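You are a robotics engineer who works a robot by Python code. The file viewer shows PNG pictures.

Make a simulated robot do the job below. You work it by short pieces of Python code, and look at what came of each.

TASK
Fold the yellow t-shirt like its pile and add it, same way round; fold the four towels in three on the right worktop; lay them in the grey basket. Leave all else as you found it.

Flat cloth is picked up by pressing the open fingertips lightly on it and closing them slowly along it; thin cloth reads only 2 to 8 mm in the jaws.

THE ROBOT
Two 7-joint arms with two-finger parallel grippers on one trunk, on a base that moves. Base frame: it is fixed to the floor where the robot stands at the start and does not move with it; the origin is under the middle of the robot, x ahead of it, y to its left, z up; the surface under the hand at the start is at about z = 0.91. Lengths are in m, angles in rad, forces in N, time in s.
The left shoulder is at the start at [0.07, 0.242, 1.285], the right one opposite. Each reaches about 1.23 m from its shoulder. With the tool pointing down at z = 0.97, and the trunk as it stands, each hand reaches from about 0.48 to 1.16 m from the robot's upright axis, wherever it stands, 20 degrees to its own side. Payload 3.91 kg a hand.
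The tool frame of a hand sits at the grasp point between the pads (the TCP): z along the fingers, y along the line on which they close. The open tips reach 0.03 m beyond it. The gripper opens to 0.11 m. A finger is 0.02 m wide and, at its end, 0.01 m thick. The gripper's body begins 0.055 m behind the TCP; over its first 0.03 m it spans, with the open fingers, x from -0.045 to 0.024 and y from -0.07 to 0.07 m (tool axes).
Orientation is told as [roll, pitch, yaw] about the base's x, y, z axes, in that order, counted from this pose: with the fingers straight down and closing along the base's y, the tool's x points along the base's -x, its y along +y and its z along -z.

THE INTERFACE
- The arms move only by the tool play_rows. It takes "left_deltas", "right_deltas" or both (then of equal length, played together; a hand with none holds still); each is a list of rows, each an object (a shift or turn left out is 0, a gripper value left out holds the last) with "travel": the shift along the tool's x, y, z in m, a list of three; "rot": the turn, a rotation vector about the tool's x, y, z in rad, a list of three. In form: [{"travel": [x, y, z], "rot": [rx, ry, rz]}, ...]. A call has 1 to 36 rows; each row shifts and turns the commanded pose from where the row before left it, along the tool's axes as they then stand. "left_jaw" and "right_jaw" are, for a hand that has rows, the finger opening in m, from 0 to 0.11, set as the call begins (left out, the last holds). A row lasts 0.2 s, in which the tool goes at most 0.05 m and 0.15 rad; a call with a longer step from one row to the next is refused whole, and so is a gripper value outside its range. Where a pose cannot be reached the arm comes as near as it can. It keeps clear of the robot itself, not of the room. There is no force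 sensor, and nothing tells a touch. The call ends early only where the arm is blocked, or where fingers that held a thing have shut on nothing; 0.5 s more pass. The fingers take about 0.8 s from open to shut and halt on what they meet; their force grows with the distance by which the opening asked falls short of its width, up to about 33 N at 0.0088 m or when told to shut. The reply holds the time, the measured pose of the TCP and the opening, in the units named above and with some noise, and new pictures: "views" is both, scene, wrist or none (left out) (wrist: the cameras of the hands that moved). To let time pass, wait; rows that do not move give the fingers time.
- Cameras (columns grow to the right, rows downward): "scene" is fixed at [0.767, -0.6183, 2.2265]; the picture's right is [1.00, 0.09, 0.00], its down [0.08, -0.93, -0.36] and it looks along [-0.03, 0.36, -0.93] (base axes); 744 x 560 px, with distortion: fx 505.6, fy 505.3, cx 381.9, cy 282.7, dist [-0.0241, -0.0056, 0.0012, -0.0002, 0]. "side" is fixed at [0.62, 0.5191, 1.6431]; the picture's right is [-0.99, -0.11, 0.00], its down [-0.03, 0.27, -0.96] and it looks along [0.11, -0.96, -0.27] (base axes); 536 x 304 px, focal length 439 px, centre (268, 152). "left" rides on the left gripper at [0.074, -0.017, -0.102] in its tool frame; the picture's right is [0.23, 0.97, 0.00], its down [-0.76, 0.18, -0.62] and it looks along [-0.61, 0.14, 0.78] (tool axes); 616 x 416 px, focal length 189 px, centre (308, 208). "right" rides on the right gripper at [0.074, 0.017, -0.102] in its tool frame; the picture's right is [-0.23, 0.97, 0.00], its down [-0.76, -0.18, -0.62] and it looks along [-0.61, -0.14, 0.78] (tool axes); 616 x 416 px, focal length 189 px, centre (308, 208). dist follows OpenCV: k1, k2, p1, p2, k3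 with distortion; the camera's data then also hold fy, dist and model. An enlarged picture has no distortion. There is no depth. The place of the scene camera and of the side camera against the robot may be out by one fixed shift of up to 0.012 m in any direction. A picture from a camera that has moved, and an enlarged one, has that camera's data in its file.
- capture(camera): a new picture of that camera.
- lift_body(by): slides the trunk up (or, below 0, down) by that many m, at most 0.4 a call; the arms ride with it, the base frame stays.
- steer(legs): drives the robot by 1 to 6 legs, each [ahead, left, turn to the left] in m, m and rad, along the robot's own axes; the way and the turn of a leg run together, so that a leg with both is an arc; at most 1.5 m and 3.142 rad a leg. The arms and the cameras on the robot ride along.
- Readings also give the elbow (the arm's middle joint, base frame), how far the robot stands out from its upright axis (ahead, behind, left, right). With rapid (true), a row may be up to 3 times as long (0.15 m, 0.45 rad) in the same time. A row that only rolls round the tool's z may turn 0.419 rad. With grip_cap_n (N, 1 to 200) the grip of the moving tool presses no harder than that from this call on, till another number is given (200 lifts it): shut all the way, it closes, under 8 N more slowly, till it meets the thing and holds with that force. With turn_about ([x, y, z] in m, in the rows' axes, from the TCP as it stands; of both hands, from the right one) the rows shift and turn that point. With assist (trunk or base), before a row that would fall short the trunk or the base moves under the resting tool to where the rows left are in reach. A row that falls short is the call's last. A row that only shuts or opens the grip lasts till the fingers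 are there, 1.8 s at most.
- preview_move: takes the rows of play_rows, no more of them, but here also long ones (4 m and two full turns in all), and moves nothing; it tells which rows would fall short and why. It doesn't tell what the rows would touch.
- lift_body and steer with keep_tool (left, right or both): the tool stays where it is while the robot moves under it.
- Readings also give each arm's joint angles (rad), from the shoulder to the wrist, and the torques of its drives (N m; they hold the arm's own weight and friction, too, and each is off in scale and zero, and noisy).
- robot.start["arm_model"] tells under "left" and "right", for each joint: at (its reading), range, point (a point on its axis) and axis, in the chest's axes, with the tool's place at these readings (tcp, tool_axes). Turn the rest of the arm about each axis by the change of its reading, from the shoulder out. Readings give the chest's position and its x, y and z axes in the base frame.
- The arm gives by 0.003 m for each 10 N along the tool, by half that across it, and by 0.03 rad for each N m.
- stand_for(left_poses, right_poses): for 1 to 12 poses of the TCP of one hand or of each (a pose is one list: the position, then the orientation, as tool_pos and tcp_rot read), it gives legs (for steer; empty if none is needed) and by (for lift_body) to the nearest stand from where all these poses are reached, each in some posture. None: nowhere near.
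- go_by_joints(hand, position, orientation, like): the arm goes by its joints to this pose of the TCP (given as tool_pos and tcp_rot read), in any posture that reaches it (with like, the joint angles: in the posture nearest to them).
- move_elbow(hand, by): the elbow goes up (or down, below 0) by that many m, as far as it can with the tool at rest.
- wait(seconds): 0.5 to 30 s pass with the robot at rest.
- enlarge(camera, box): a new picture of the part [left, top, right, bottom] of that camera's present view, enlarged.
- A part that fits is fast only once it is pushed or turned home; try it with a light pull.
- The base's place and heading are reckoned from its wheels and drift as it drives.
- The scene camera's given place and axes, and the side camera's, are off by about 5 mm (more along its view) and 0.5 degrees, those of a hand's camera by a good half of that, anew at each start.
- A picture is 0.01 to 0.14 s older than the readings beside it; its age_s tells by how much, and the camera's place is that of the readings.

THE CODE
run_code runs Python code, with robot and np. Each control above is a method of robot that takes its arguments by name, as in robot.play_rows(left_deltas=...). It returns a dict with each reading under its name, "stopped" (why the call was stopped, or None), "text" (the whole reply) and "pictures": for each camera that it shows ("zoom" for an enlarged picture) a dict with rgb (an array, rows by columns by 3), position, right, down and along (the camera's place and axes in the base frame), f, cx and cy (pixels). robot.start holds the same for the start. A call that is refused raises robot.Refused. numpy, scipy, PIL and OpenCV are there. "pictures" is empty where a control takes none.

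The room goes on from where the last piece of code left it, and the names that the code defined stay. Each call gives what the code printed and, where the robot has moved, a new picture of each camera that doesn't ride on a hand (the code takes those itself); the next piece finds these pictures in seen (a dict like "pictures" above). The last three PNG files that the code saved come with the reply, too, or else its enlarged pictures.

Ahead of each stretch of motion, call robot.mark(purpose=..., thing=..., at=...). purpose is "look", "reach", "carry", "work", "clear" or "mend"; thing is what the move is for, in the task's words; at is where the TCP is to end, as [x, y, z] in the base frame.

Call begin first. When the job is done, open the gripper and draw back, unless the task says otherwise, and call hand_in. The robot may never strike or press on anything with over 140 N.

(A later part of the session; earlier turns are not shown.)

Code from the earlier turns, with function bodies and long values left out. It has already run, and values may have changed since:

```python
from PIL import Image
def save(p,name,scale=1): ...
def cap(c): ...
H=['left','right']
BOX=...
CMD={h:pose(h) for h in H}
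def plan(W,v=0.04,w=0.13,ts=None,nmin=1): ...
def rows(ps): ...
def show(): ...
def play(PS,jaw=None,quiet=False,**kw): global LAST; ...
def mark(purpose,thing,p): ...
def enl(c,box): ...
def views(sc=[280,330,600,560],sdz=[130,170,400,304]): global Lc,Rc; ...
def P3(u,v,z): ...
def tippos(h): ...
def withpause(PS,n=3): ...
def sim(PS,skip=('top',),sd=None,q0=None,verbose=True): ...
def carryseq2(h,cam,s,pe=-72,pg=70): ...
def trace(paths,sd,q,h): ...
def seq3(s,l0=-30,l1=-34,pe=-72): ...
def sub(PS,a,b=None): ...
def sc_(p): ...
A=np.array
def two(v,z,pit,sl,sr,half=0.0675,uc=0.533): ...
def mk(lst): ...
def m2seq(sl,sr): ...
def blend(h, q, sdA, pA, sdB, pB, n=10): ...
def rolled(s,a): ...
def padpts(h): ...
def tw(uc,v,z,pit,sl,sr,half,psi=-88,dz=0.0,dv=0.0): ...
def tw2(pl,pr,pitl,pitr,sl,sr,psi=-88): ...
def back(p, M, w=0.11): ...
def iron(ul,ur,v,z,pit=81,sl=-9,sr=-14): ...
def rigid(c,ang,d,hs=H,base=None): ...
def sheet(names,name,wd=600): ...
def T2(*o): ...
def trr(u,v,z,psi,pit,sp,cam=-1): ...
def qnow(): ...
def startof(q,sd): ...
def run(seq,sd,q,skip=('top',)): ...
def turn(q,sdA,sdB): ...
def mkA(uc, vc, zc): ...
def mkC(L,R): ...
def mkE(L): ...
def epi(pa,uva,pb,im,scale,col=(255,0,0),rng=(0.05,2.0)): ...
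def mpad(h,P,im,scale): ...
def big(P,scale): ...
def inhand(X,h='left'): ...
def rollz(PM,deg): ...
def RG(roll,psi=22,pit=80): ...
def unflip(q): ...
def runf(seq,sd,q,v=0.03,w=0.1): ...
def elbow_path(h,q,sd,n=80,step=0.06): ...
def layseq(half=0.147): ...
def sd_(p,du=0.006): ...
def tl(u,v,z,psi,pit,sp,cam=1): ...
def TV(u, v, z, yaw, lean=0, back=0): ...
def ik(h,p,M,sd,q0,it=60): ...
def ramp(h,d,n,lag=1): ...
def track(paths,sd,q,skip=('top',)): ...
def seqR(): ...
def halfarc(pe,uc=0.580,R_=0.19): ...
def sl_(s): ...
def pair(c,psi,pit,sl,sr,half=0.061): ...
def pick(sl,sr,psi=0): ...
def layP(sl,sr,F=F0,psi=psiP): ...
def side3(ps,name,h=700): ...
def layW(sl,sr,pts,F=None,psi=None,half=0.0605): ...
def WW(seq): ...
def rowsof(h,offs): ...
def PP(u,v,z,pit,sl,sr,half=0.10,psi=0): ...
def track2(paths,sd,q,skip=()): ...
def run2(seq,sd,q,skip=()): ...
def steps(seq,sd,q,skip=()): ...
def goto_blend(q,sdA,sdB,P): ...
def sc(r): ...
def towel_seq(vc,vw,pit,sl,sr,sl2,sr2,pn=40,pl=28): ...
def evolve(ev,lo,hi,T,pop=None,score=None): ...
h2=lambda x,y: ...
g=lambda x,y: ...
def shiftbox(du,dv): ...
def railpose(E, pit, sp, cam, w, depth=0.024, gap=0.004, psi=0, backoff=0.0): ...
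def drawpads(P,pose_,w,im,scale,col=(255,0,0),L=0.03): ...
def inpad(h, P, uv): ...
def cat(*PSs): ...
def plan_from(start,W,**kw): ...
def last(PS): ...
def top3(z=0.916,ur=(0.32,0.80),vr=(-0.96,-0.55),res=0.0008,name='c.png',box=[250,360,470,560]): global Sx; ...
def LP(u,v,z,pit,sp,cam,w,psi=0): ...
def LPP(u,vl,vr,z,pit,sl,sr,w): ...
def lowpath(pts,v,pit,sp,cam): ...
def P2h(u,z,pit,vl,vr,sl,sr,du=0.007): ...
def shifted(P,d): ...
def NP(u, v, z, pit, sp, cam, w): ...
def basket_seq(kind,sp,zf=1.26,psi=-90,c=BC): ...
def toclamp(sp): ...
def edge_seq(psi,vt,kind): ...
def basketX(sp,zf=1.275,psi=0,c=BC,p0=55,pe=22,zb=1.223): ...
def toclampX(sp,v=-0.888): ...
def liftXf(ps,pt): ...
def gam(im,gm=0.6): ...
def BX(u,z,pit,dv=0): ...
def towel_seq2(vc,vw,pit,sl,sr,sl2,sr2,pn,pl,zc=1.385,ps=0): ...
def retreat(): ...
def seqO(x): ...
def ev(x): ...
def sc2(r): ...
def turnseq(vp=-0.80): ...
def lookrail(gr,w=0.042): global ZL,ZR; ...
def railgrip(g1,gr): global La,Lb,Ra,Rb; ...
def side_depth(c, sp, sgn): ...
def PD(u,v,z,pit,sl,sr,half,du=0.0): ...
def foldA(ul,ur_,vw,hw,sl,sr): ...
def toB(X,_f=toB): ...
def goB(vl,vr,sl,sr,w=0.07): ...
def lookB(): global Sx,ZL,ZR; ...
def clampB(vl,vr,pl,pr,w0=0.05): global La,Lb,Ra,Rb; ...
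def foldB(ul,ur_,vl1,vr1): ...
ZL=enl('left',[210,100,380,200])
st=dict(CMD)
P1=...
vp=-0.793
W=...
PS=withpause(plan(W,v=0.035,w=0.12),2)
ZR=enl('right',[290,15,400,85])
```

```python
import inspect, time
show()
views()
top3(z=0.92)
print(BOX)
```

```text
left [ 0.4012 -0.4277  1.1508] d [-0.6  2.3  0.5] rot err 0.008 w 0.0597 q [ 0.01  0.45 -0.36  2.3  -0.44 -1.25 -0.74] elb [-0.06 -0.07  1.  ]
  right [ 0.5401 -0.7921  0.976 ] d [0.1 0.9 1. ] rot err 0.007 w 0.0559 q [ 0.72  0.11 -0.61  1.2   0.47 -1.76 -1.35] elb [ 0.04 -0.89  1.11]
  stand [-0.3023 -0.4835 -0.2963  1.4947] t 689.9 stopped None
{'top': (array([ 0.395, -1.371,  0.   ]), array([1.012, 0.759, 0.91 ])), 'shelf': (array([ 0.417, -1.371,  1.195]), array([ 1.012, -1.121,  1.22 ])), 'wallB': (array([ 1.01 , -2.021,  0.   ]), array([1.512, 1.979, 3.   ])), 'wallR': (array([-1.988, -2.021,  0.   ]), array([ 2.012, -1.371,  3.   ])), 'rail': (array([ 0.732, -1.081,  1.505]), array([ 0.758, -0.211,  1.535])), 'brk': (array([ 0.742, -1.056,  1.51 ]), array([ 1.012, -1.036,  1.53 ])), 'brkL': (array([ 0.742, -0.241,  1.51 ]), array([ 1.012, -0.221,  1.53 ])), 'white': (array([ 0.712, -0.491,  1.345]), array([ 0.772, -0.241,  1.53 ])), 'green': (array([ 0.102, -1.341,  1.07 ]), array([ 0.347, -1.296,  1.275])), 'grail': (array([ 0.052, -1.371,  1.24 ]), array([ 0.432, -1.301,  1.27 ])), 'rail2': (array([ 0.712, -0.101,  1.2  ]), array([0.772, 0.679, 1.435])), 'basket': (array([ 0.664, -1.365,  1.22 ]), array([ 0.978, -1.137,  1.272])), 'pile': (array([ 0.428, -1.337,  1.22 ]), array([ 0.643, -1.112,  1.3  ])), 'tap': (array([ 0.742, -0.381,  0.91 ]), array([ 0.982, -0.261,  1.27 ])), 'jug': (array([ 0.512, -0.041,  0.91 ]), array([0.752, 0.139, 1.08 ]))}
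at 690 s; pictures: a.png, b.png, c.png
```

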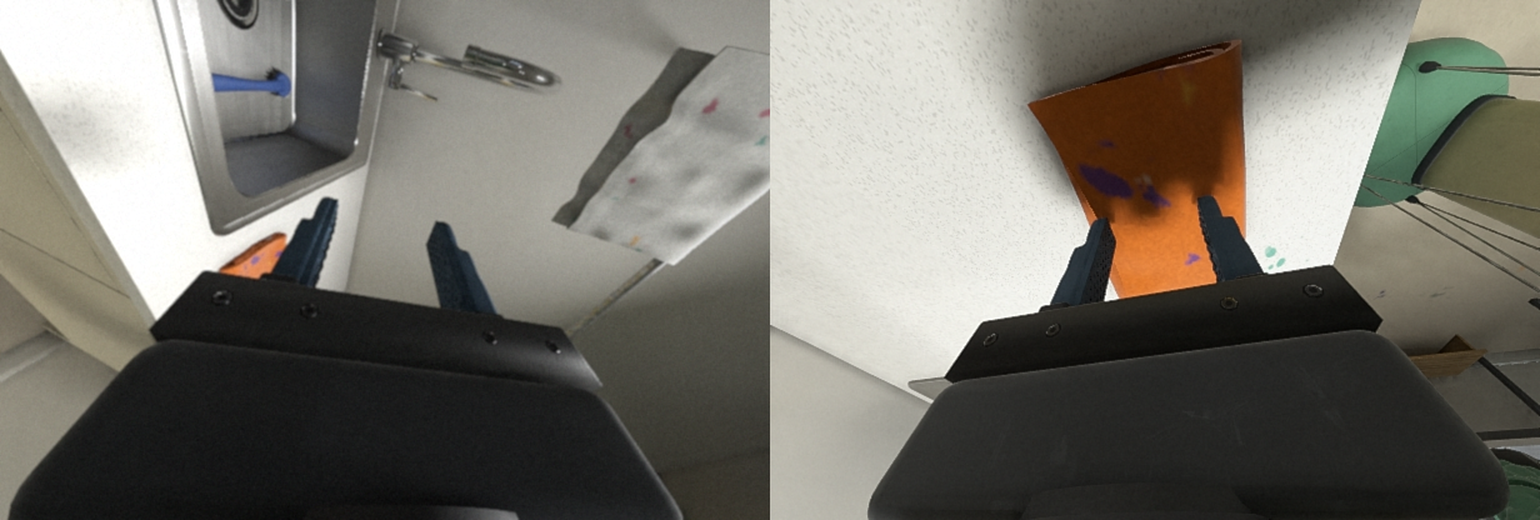

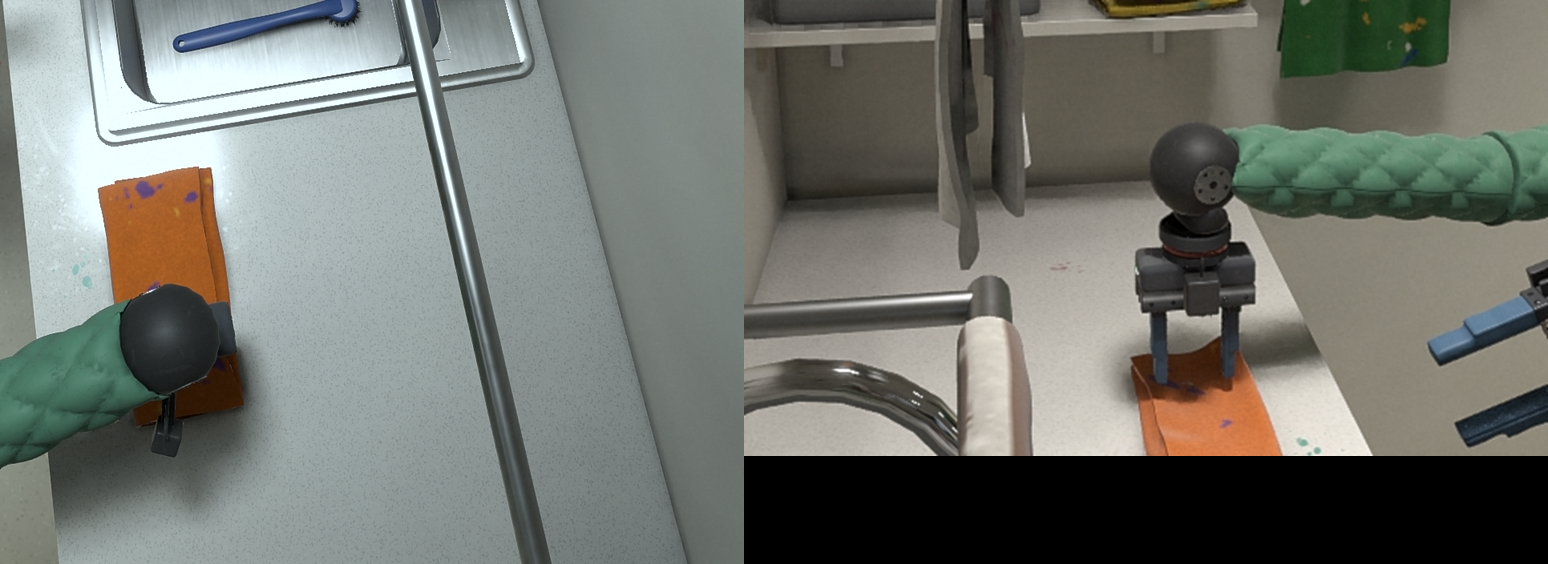

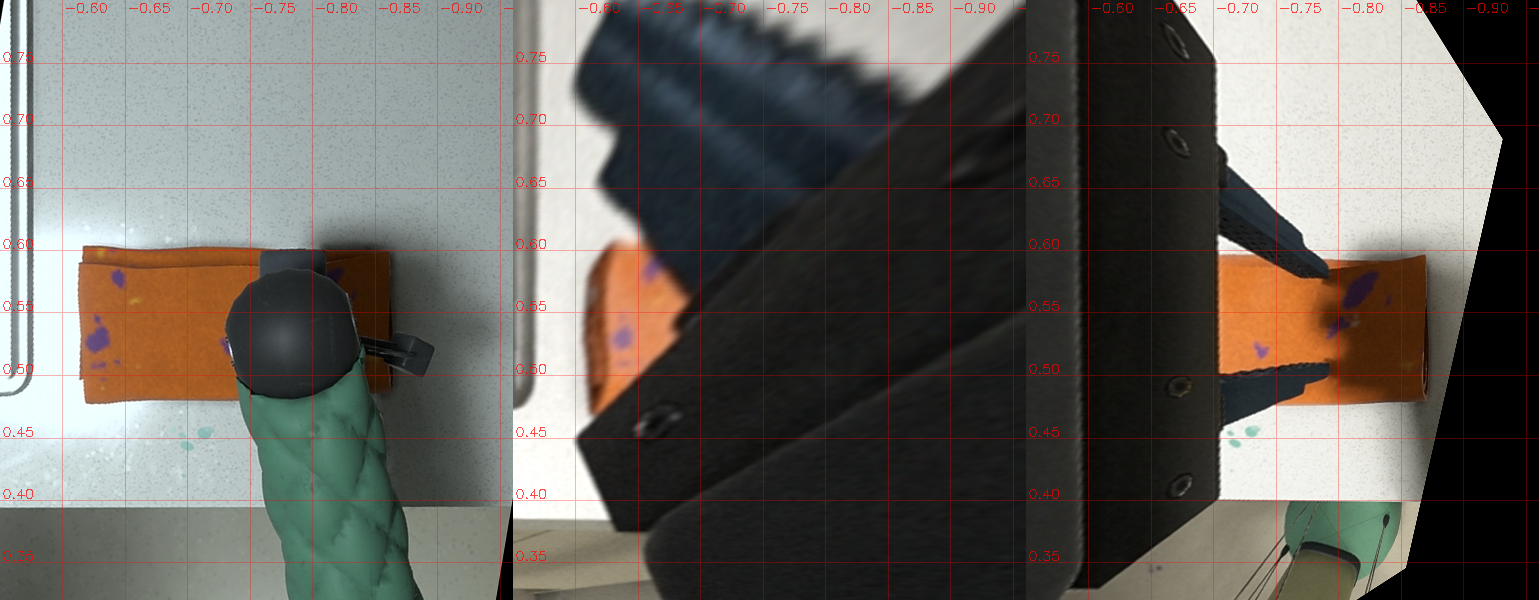

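```python
def turnpath(pu,pv,a0,a1,z,r=0.105,drift=-0.02,du=0.0,n=None):
    n=n or int(abs(a1-a0)/15)
    out=[]
    for a in np.linspace(a0,a1,n+1)[1:]:
        s=a/-90; t=np.radians(a)
        out.append(trr(pu+r*np.sin(t)+du*s,pv+r-r*np.cos(t)+drift*s,z,a,0,0))
    return out
zc=0.9205
mark('work','orange towel',(0.435,-0.708,zc+0.03))
PS=plan({'right':[trr(0.54,vp,zc,0,0,0)]},v=0.012)
sim(PS)
play(PS)
print(tippos('right'))
PS=plan({'right':turnpath(0.54,vp,0,-45,zc)},v=0.015,w=0.1)
sim(PS)
views()
```

```text
sim right n 3 err 0.000 [ 0.71  0.11 -0.61  1.17  0.46 -1.71 -1.36] elb [ 0.05 -0.88  1.1 ] (0.25, 'q6', 0) [('top*', (0.092, 3)), ('shelf', (0.243, 0)), ('pile', (0.246, 0))]
 arms 0.300
  left [ 0.4012 -0.4278  1.1509] d [-0.6  2.2  0.6] rot err 0.009 w 0.0597 q [ 0.01  0.45 -0.36  2.3  -0.44 -1.25 -0.74] elb [-0.06 -0.07  1.  ]
  right [ 0.5402 -0.7918  0.9528] d [0.2 1.2 2.3] rot err 0.007 w 0.0559 q [ 0.71  0.11 -0.61  1.17  0.47 -1.72 -1.36] elb [ 0.04 -0.88  1.11]
  stand [-0.3022 -0.4835 -0.2963  1.4948] t 690.8 stopped None
[ 0.54   -0.793   0.9205]
 sim right n 10 err 0.000 [ 0.52  0.06 -0.45  1.41  0.27 -1.85 -0.63] elb [-0.02 -0.84  1.04] (0.16, 'q6', 10) [('top*', (0.093, 10)), ('shelf', (0.253, 0)), ('pile', (0.257, 0))]
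 arms 0.268
at 691 s; pictures: scene, side, a.png, b.png
```

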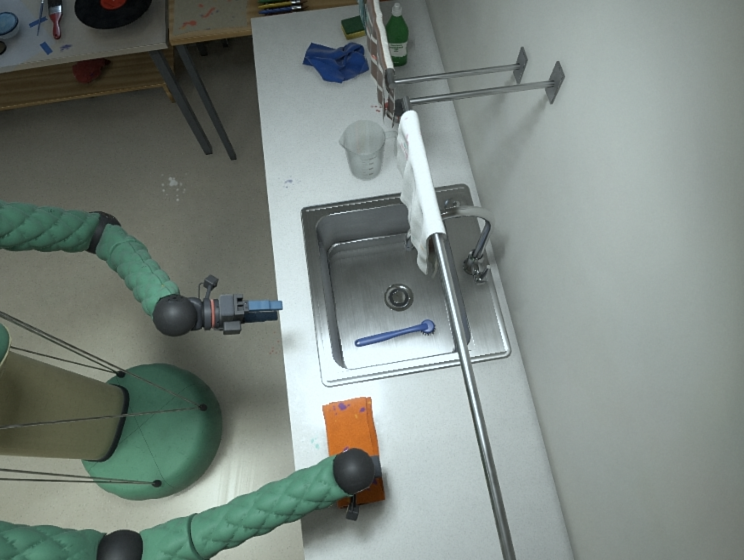

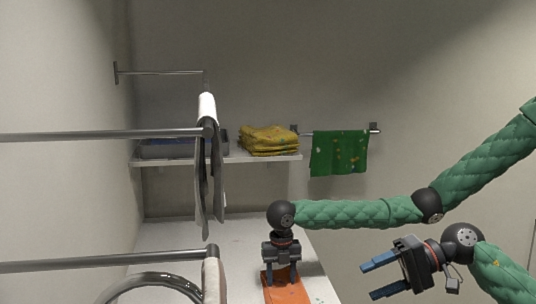

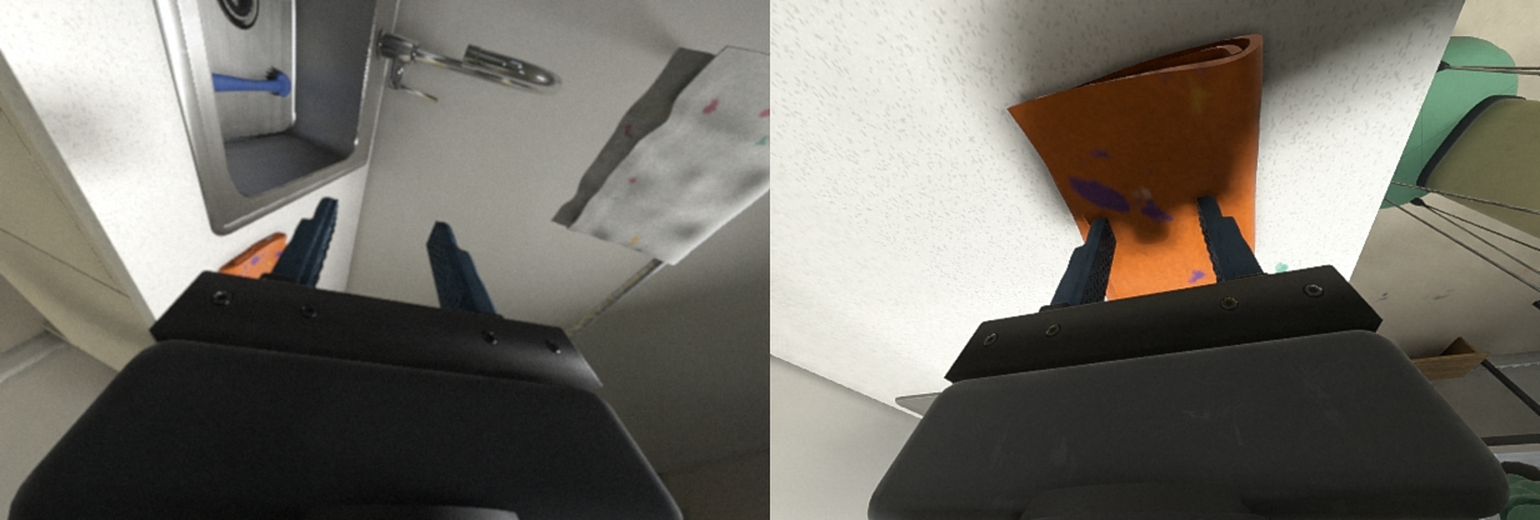

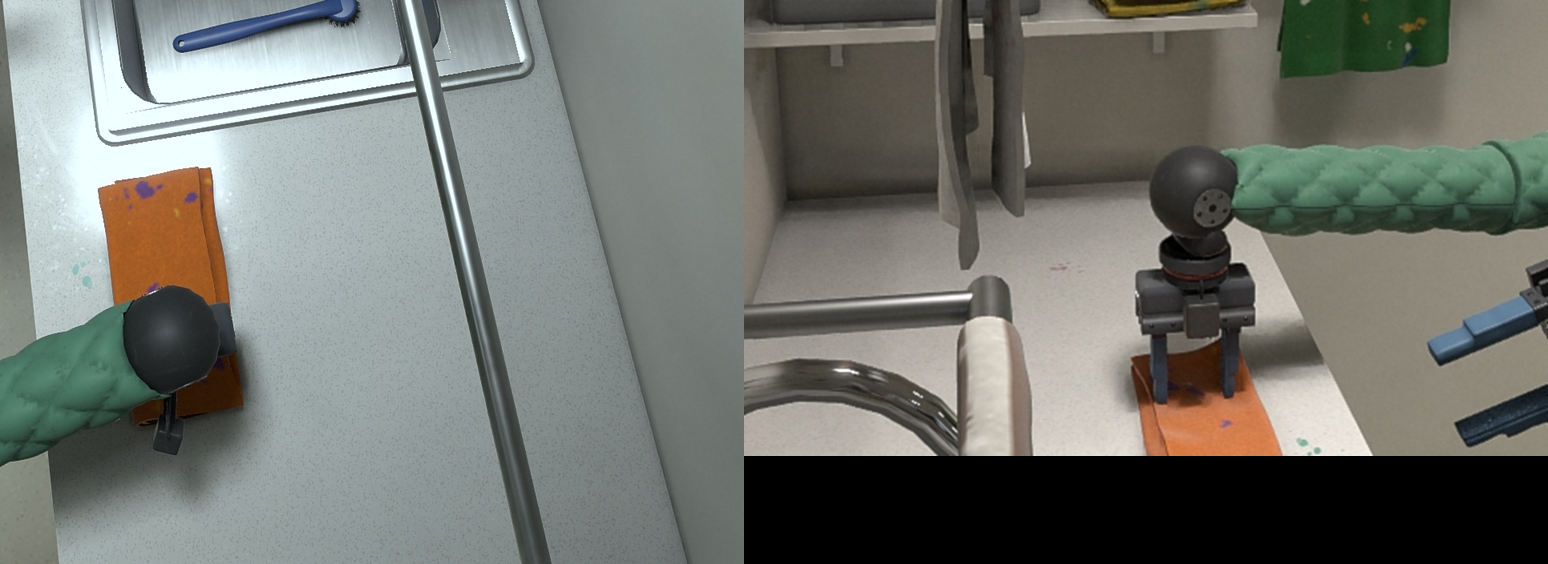

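```python
zc=0.920
PS=plan({'right':turnpath(0.54,vp,0,-45,zc)},v=0.015,w=0.1)
play(PS)
views(); top3(z=0.92)
```

```text
left [ 0.4013 -0.4278  1.1507] d [-0.5  2.2  0.4] rot err 0.009 w 0.0597 q [ 0.01  0.45 -0.36  2.3  -0.44 -1.25 -0.74] elb [-0.06 -0.07  1.  ]
  right [ 0.4664 -0.7719  0.9522] d [0.6 0.3 2.2] rot err 0.009 w 0.0558 q [ 0.52  0.06 -0.46  1.4   0.28 -1.85 -0.63] elb [-0.03 -0.84  1.04]
  stand [-0.3022 -0.4835 -0.2963  1.4948] t 693.0 stopped None
at 693 s; pictures: scene, side, a.png, b.png, c.png
```

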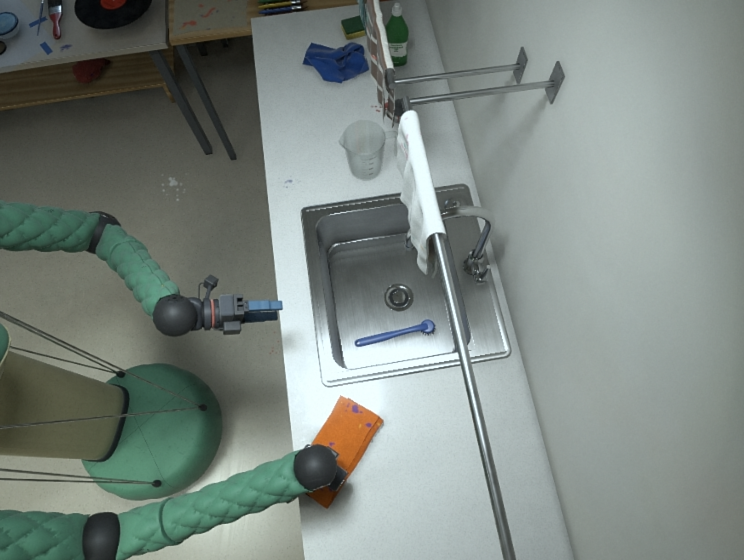

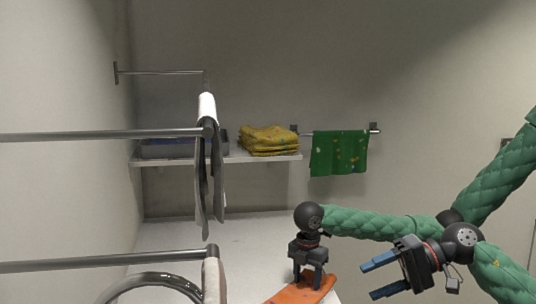

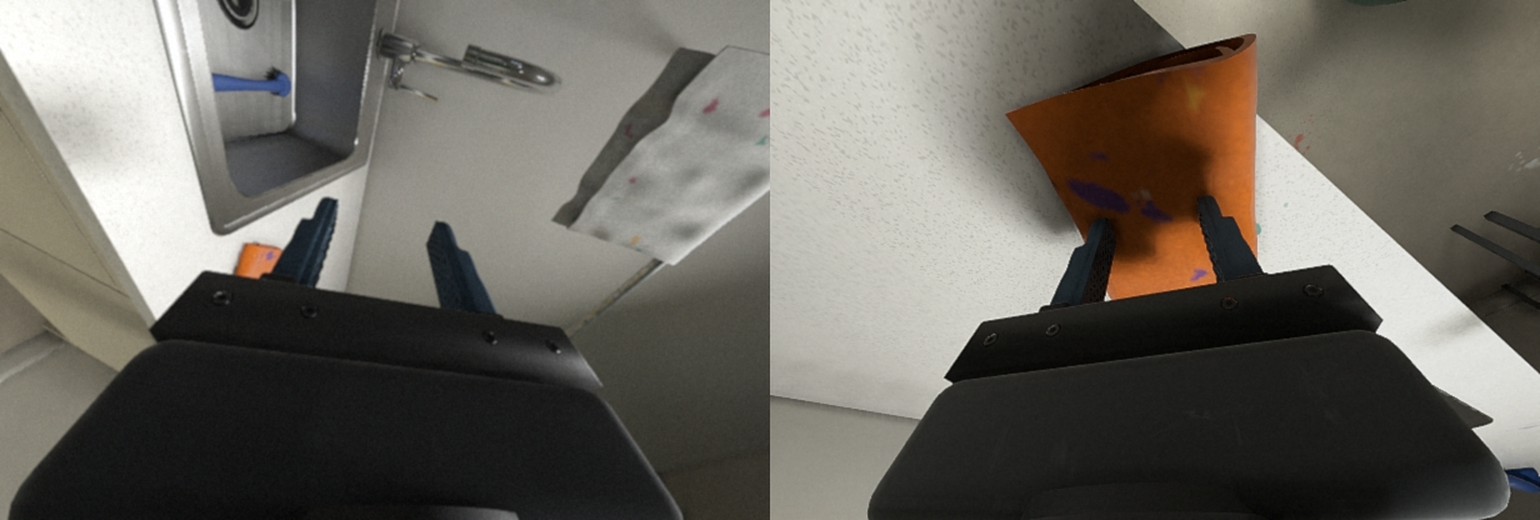

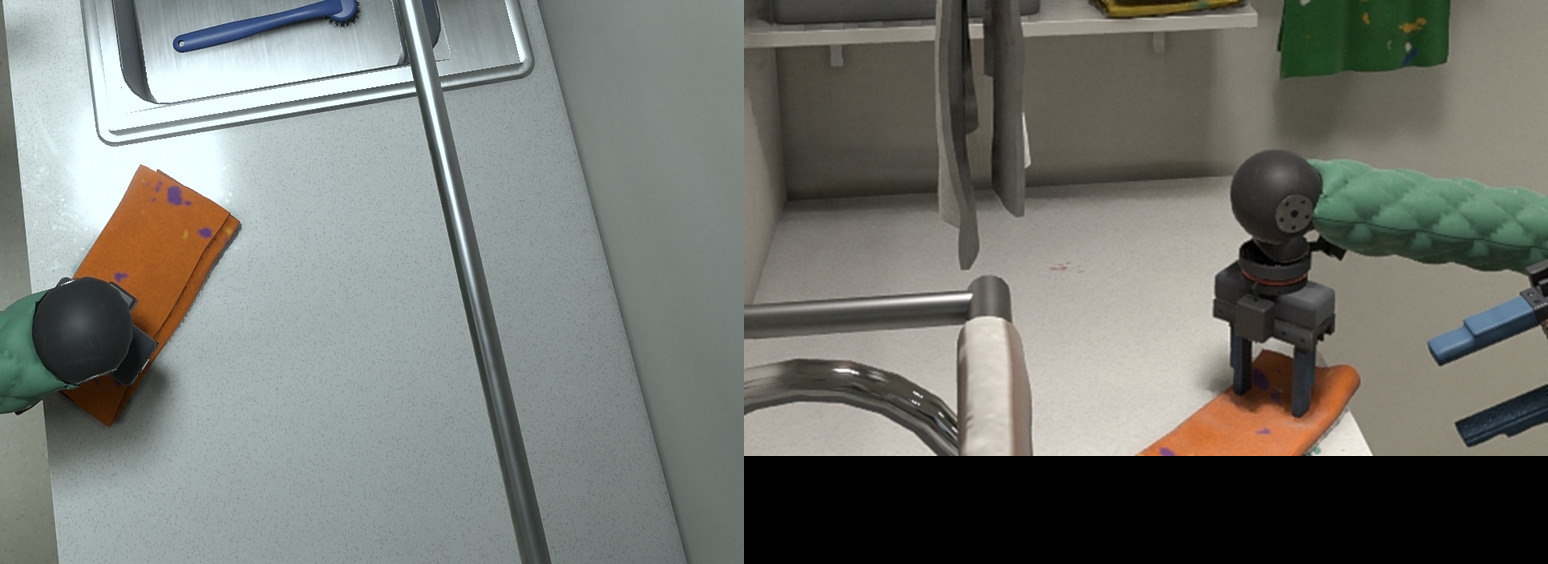

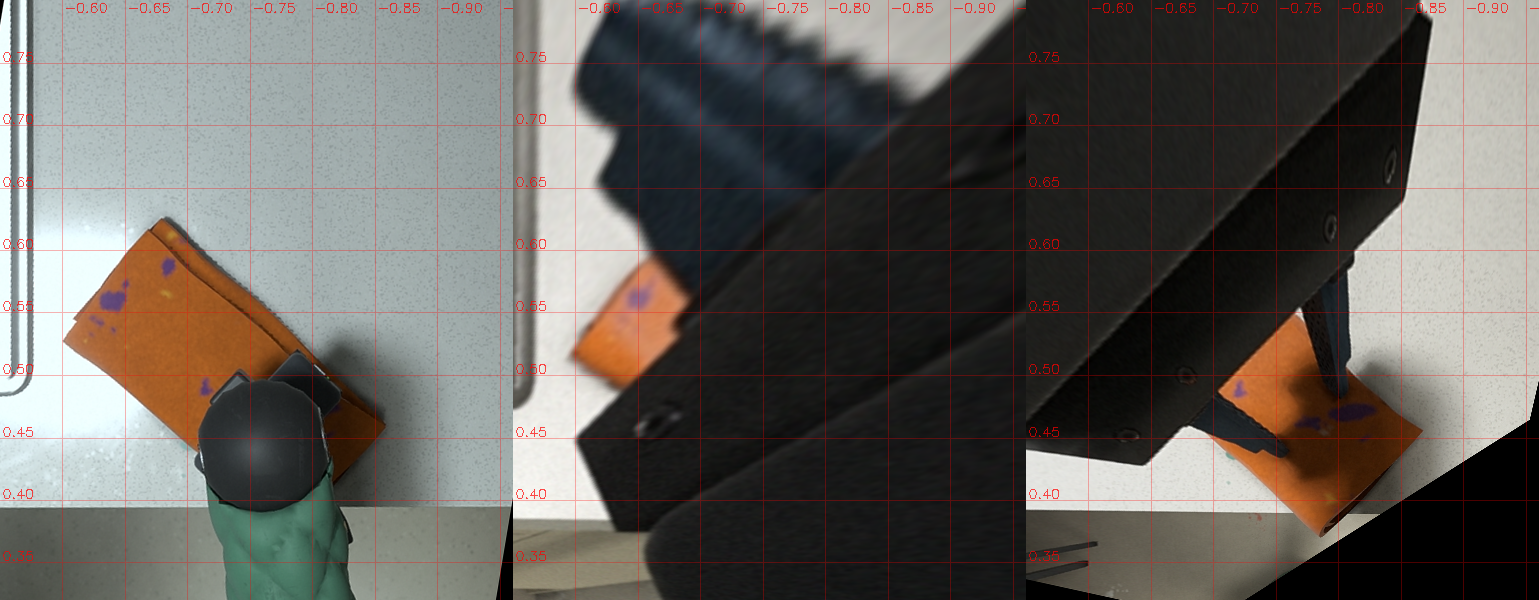

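```python
PS=plan({'right':turnpath(0.54,vp,-45,-91,zc,du=-0.003)},v=0.015,w=0.1)
sim(PS)
play(PS)
views(); top3(z=0.92)
```

```text
sim right n 10 err 0.000 [ 0.39 -0.12 -0.32  1.51  0.01 -1.9   0.07] elb [-0.05 -0.73  1.01] (0.05, 'q2', 10) [('top*', (0.092, 10)), ('pile', (0.296, 0)), ('shelf', (0.297, 0))]
 arms 0.192
  left [ 0.4014 -0.428   1.1507] d [-0.4  2.   0.4] rot err 0.009 w 0.0597 q [ 0.01  0.45 -0.36  2.3  -0.44 -1.25 -0.74] elb [-0.06 -0.07  1.  ]
  right [ 0.4317 -0.7063  0.9524] d [-0.3  0.1  2.4] rot err 0.008 w 0.0558 q [ 0.39 -0.13 -0.32  1.5   0.01 -1.91  0.06] elb [-0.06 -0.73  1.01]
  stand [-0.3022 -0.4835 -0.2963  1.4945] t 695.3 stopped None
at 695 s; pictures: scene, side, a.png, b.png, c.png
```

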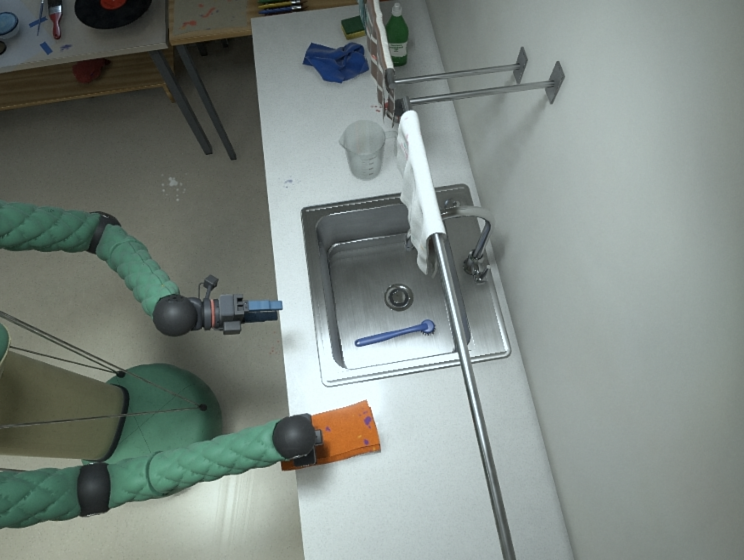

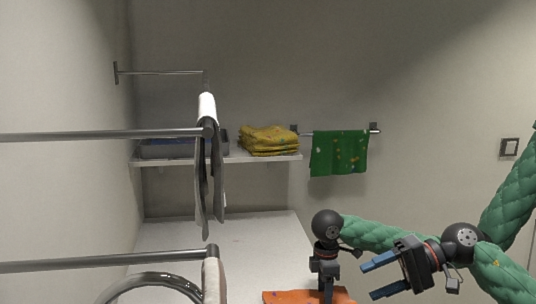

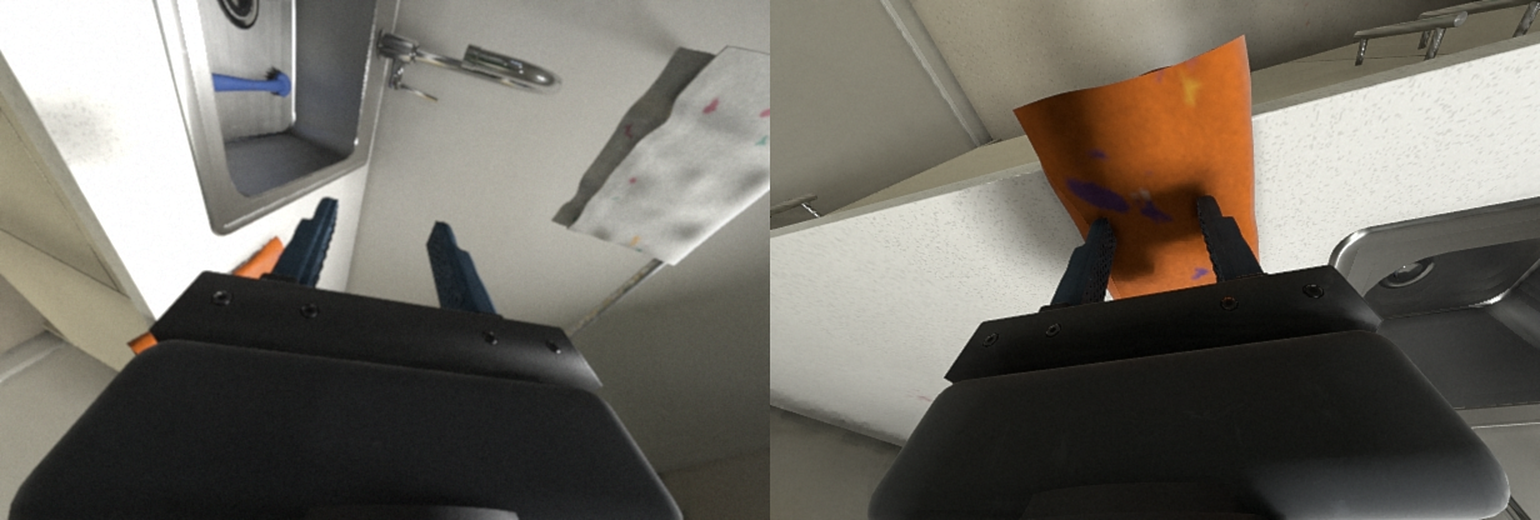

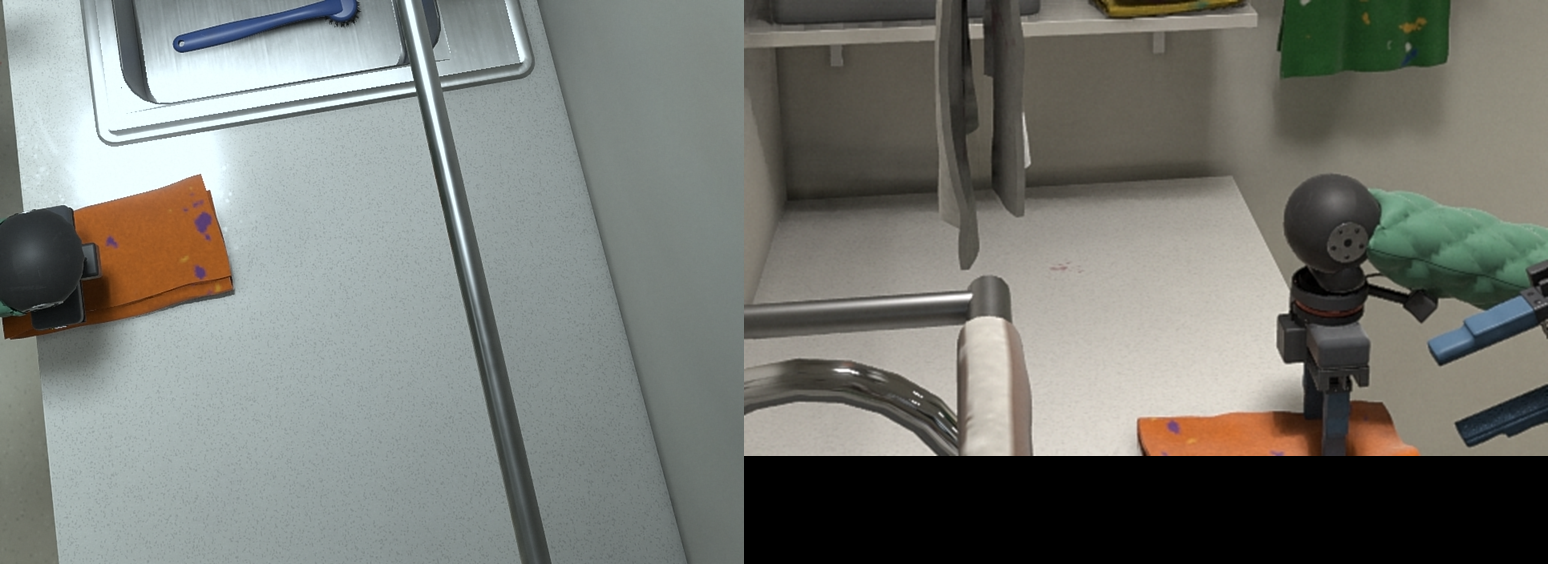

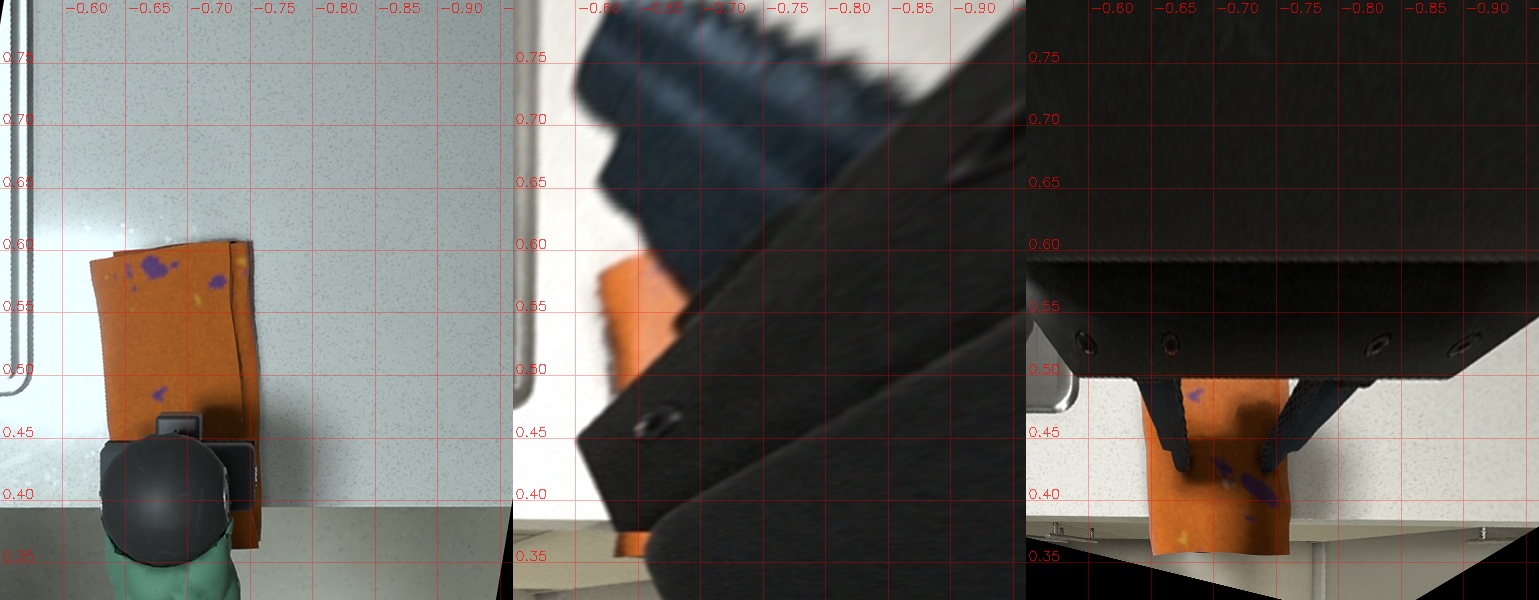

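```python
vk=-0.703
W={'right':[trr(0.43,-0.706,0.962,-88,0,0),trr(0.385,vk,0.985,-50,28,3),trr(0.345,vk,0.965,-12,56,6),LP(0.325,vk,0.905,66,7,-1,0.075),LP(0.338,vk,0.875,68,7,-1,0.075)]}
PS=plan(W,v=0.03,w=0.13)
q=sim(PS)
# fingertip clearance from the packet's end
def fingers(p,M,w):
    out=[]
    for s in (-1,1):
        for x in (-0.01,0.01):
            for y in (0,0.01):
                for zz in (0.03,0.0,-0.03):
                    out.append(p+M@A([x,s*(w/2+y),zz]))
    return A(out)
lo_=A([0.358,-0.76,0.90]);hi_=A([0.61,-0.63,0.935])
for i,(p,M) in enumerate(PS['right']):
    F=fingers(p,M,0.075)
    d=np.linalg.norm(np.maximum(np.maximum(lo_-F,F-hi_),0),axis=1).min()
    print(i,(p+0.03*M[:,2]).round(3),round(d,3),end=' | ')
print(robot.preview_move(right_deltas=rows(PS['right']))['text'])
```

```text
sim right n 18 err 0.000 [ 0.3   0.53 -1.08  1.88 -0.62 -0.96 -0.3 ] elb [-0.22 -1.01  1.04] (0.02, 'q6', 2) [('top*', (0.092, 0)), ('wallR', (0.285, 16)), ('white', (0.339, 3))]
 arms 0.084
0 [ 0.432 -0.706  0.92 ] 0.0 | 1 [ 0.431 -0.706  0.944] 0.009 | 2 [ 0.429 -0.706  0.964] 0.028 | 3 [ 0.425 -0.707  0.97 ] 0.03 | 4 [ 0.419 -0.706  0.975] 0.031 | 5 [ 0.411 -0.705  0.979] 0.031 | 6 [ 0.402 -0.703  0.981] 0.031 | 7 [ 0.393 -0.703  0.984] 0.029 | 8 [ 0.386 -0.703  0.985] 0.027 | 9 [ 0.379 -0.703  0.985] 0.025 | 10 [ 0.372 -0.704  0.984] 0.022 | 11 [ 0.364 -0.704  0.981] 0.023 | 12 [ 0.357 -0.704  0.977] 0.024 | 13 [ 0.351 -0.704  0.972] 0.026 | 14 [ 0.346 -0.703  0.967] 0.03 | 15 [ 0.342 -0.703  0.959] 0.032 | 16 [ 0.34  -0.703  0.945] 0.033 | 17 [ 0.345 -0.703  0.926] 0.025 | 18 [ 0.352 -0.703  0.91 ] 0.009 | every row is in reach
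at 695 s; pictures: scene, side
```

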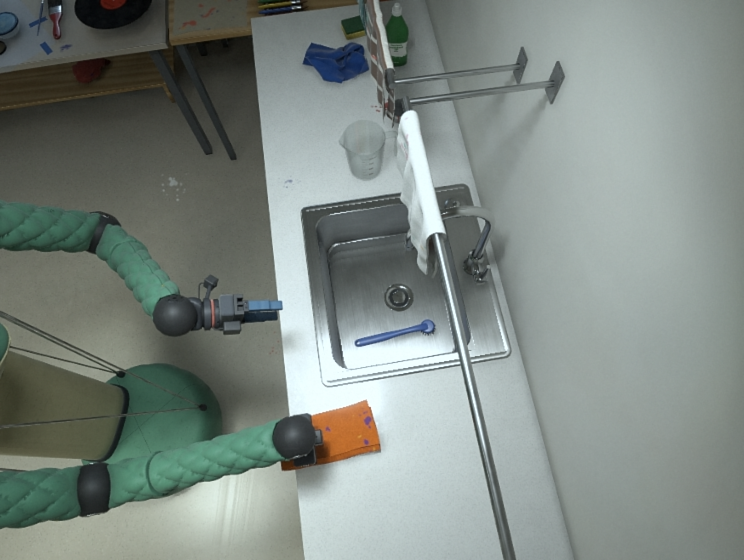

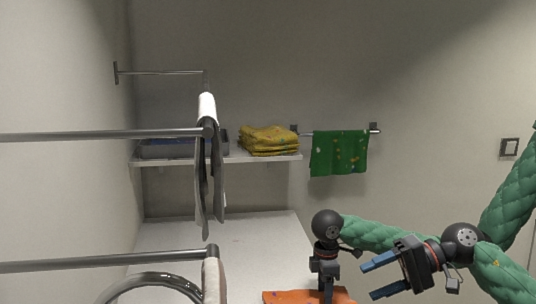

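```python
mark('reach','orange towel',(0.36,vk,0.92))
play({'right':PS['right'][:3]},quiet=True)
play({'right':PS['right'][2:]},jaw=0.075)
views(); 
ZR=enl('right',[200,80,440,270]); Image.fromarray(big(ZR,1.5)).save('c.png')
```

```text
left [ 0.4016 -0.4287  1.1503] d [-0.2  1.3  0. ] rot err 0.009 w 0.0597 q [ 0.01  0.45 -0.36  2.3  -0.43 -1.25 -0.74] elb [-0.06 -0.07  1.  ]
  right [ 0.3244 -0.6999  0.9213] d [ 0.  -0.5  0.4] rot err 0.007 w 0.0748 q [ 0.29  0.51 -1.07  1.87 -0.62 -0.94 -0.32] elb [-0.23 -1.01  1.03]
  stand [-0.3022 -0.4835 -0.2963  1.4945] t 700.5 stopped None
at 700 s; pictures: scene, side, a.png, b.png, c.png
```

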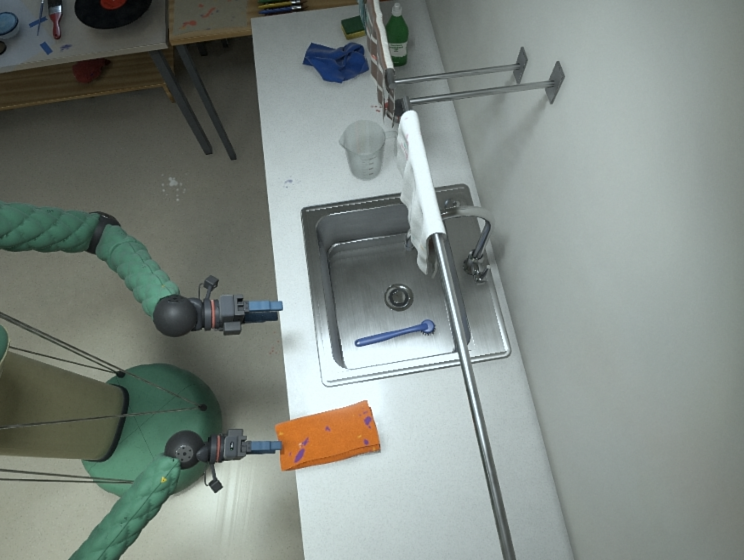

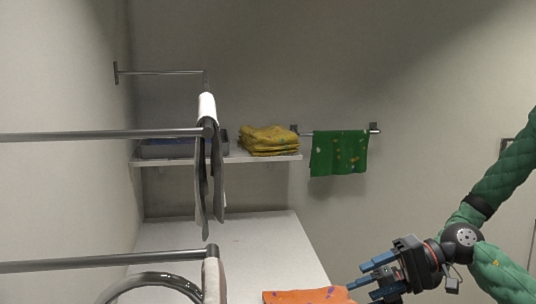

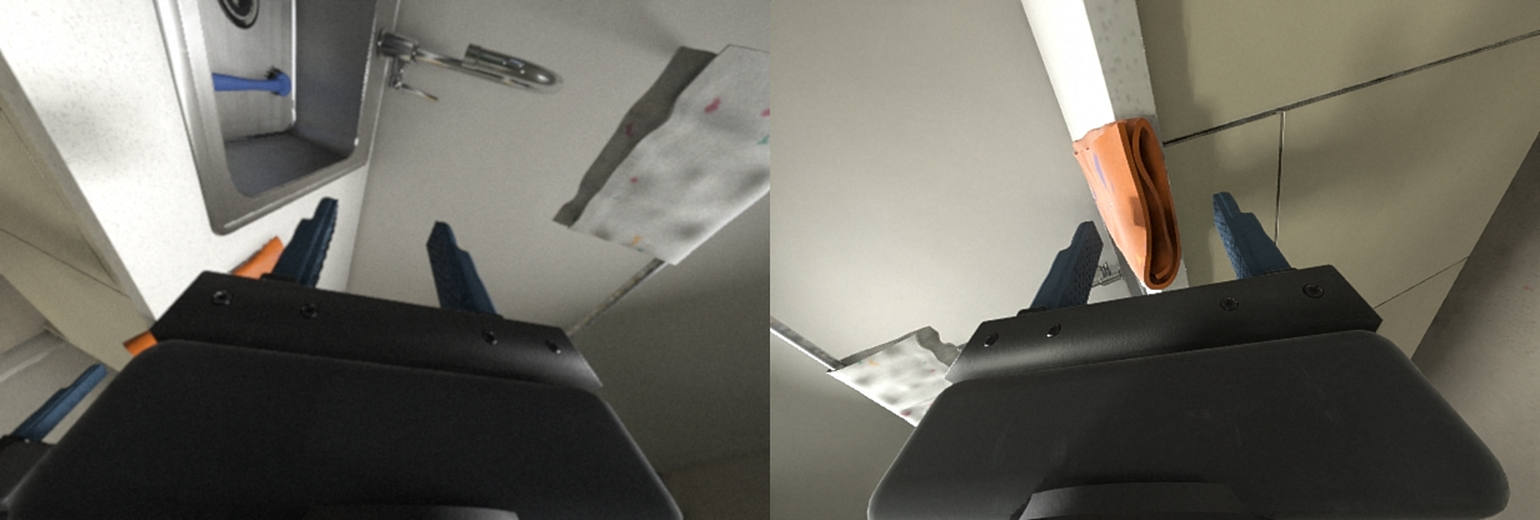

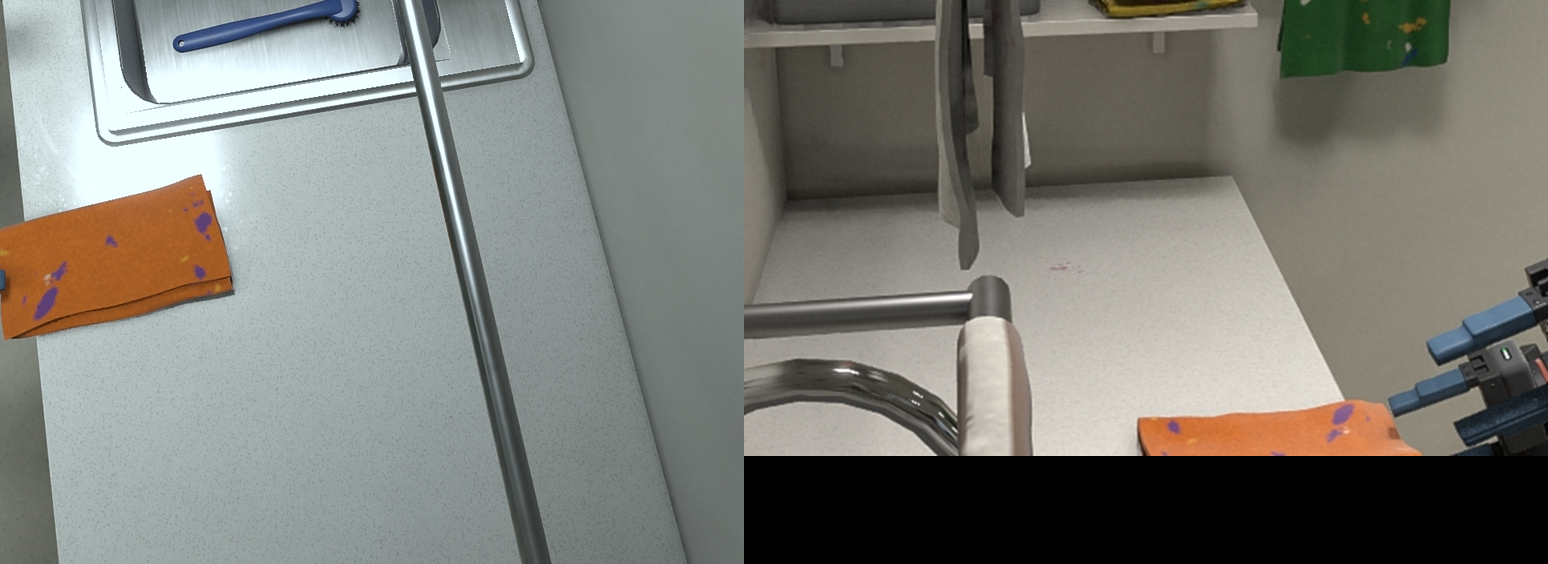

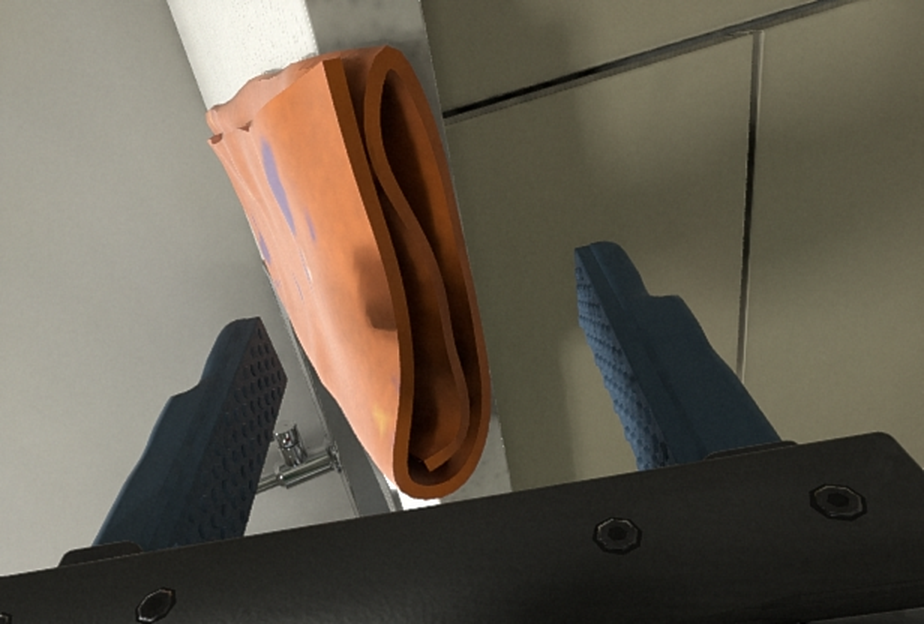

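```python
W={'right':[LP(0.36,vk,0.877,68,7,-1,0.075),LP(0.381,vk,0.884,68,7,-1,0.075),LP(0.384,vk,0.897,68,7,-1,0.075)]}
play(plan(W,v=0.014,w=0.1),quiet=True)
Ra=enl('right',[200,80,440,270])
play({'right':ramp('right',(-0.011,0,-0.013),5,1)},jaw=0.0,grip_cap_n=25)
Rb=enl('right',[200,80,440,270])
Image.fromarray(np.hstack([big(Ra,1.25),big(Rb,1.25)])).save('a.png')
print(tippos('right'))
Sx=sc_(enl('scene',[230,380,400,500])); Image.fromarray(big(Sx,1.5)).save('b.png')
```

```text
left [ 0.4012 -0.4287  1.1505] d [-0.6  1.3  0.2] rot err 0.009 w 0.0597 q [ 0.01  0.45 -0.36  2.3  -0.44 -1.24 -0.74] elb [-0.06 -0.07  1.  ]
  right [ 0.359 -0.7    0.93 ] d [-0.4 -0.6  0.1] rot err 0.008 w 0.0154 q [ 0.34  0.48 -1.06  1.83 -0.56 -0.93 -0.35] elb [-0.2  -1.    1.04]
  stand [-0.3022 -0.4835 -0.2963  1.4955] t 705.4 stopped None
[ 0.387  -0.703   0.9188]
at 706 s; pictures: scene, side, a.png, b.png
```

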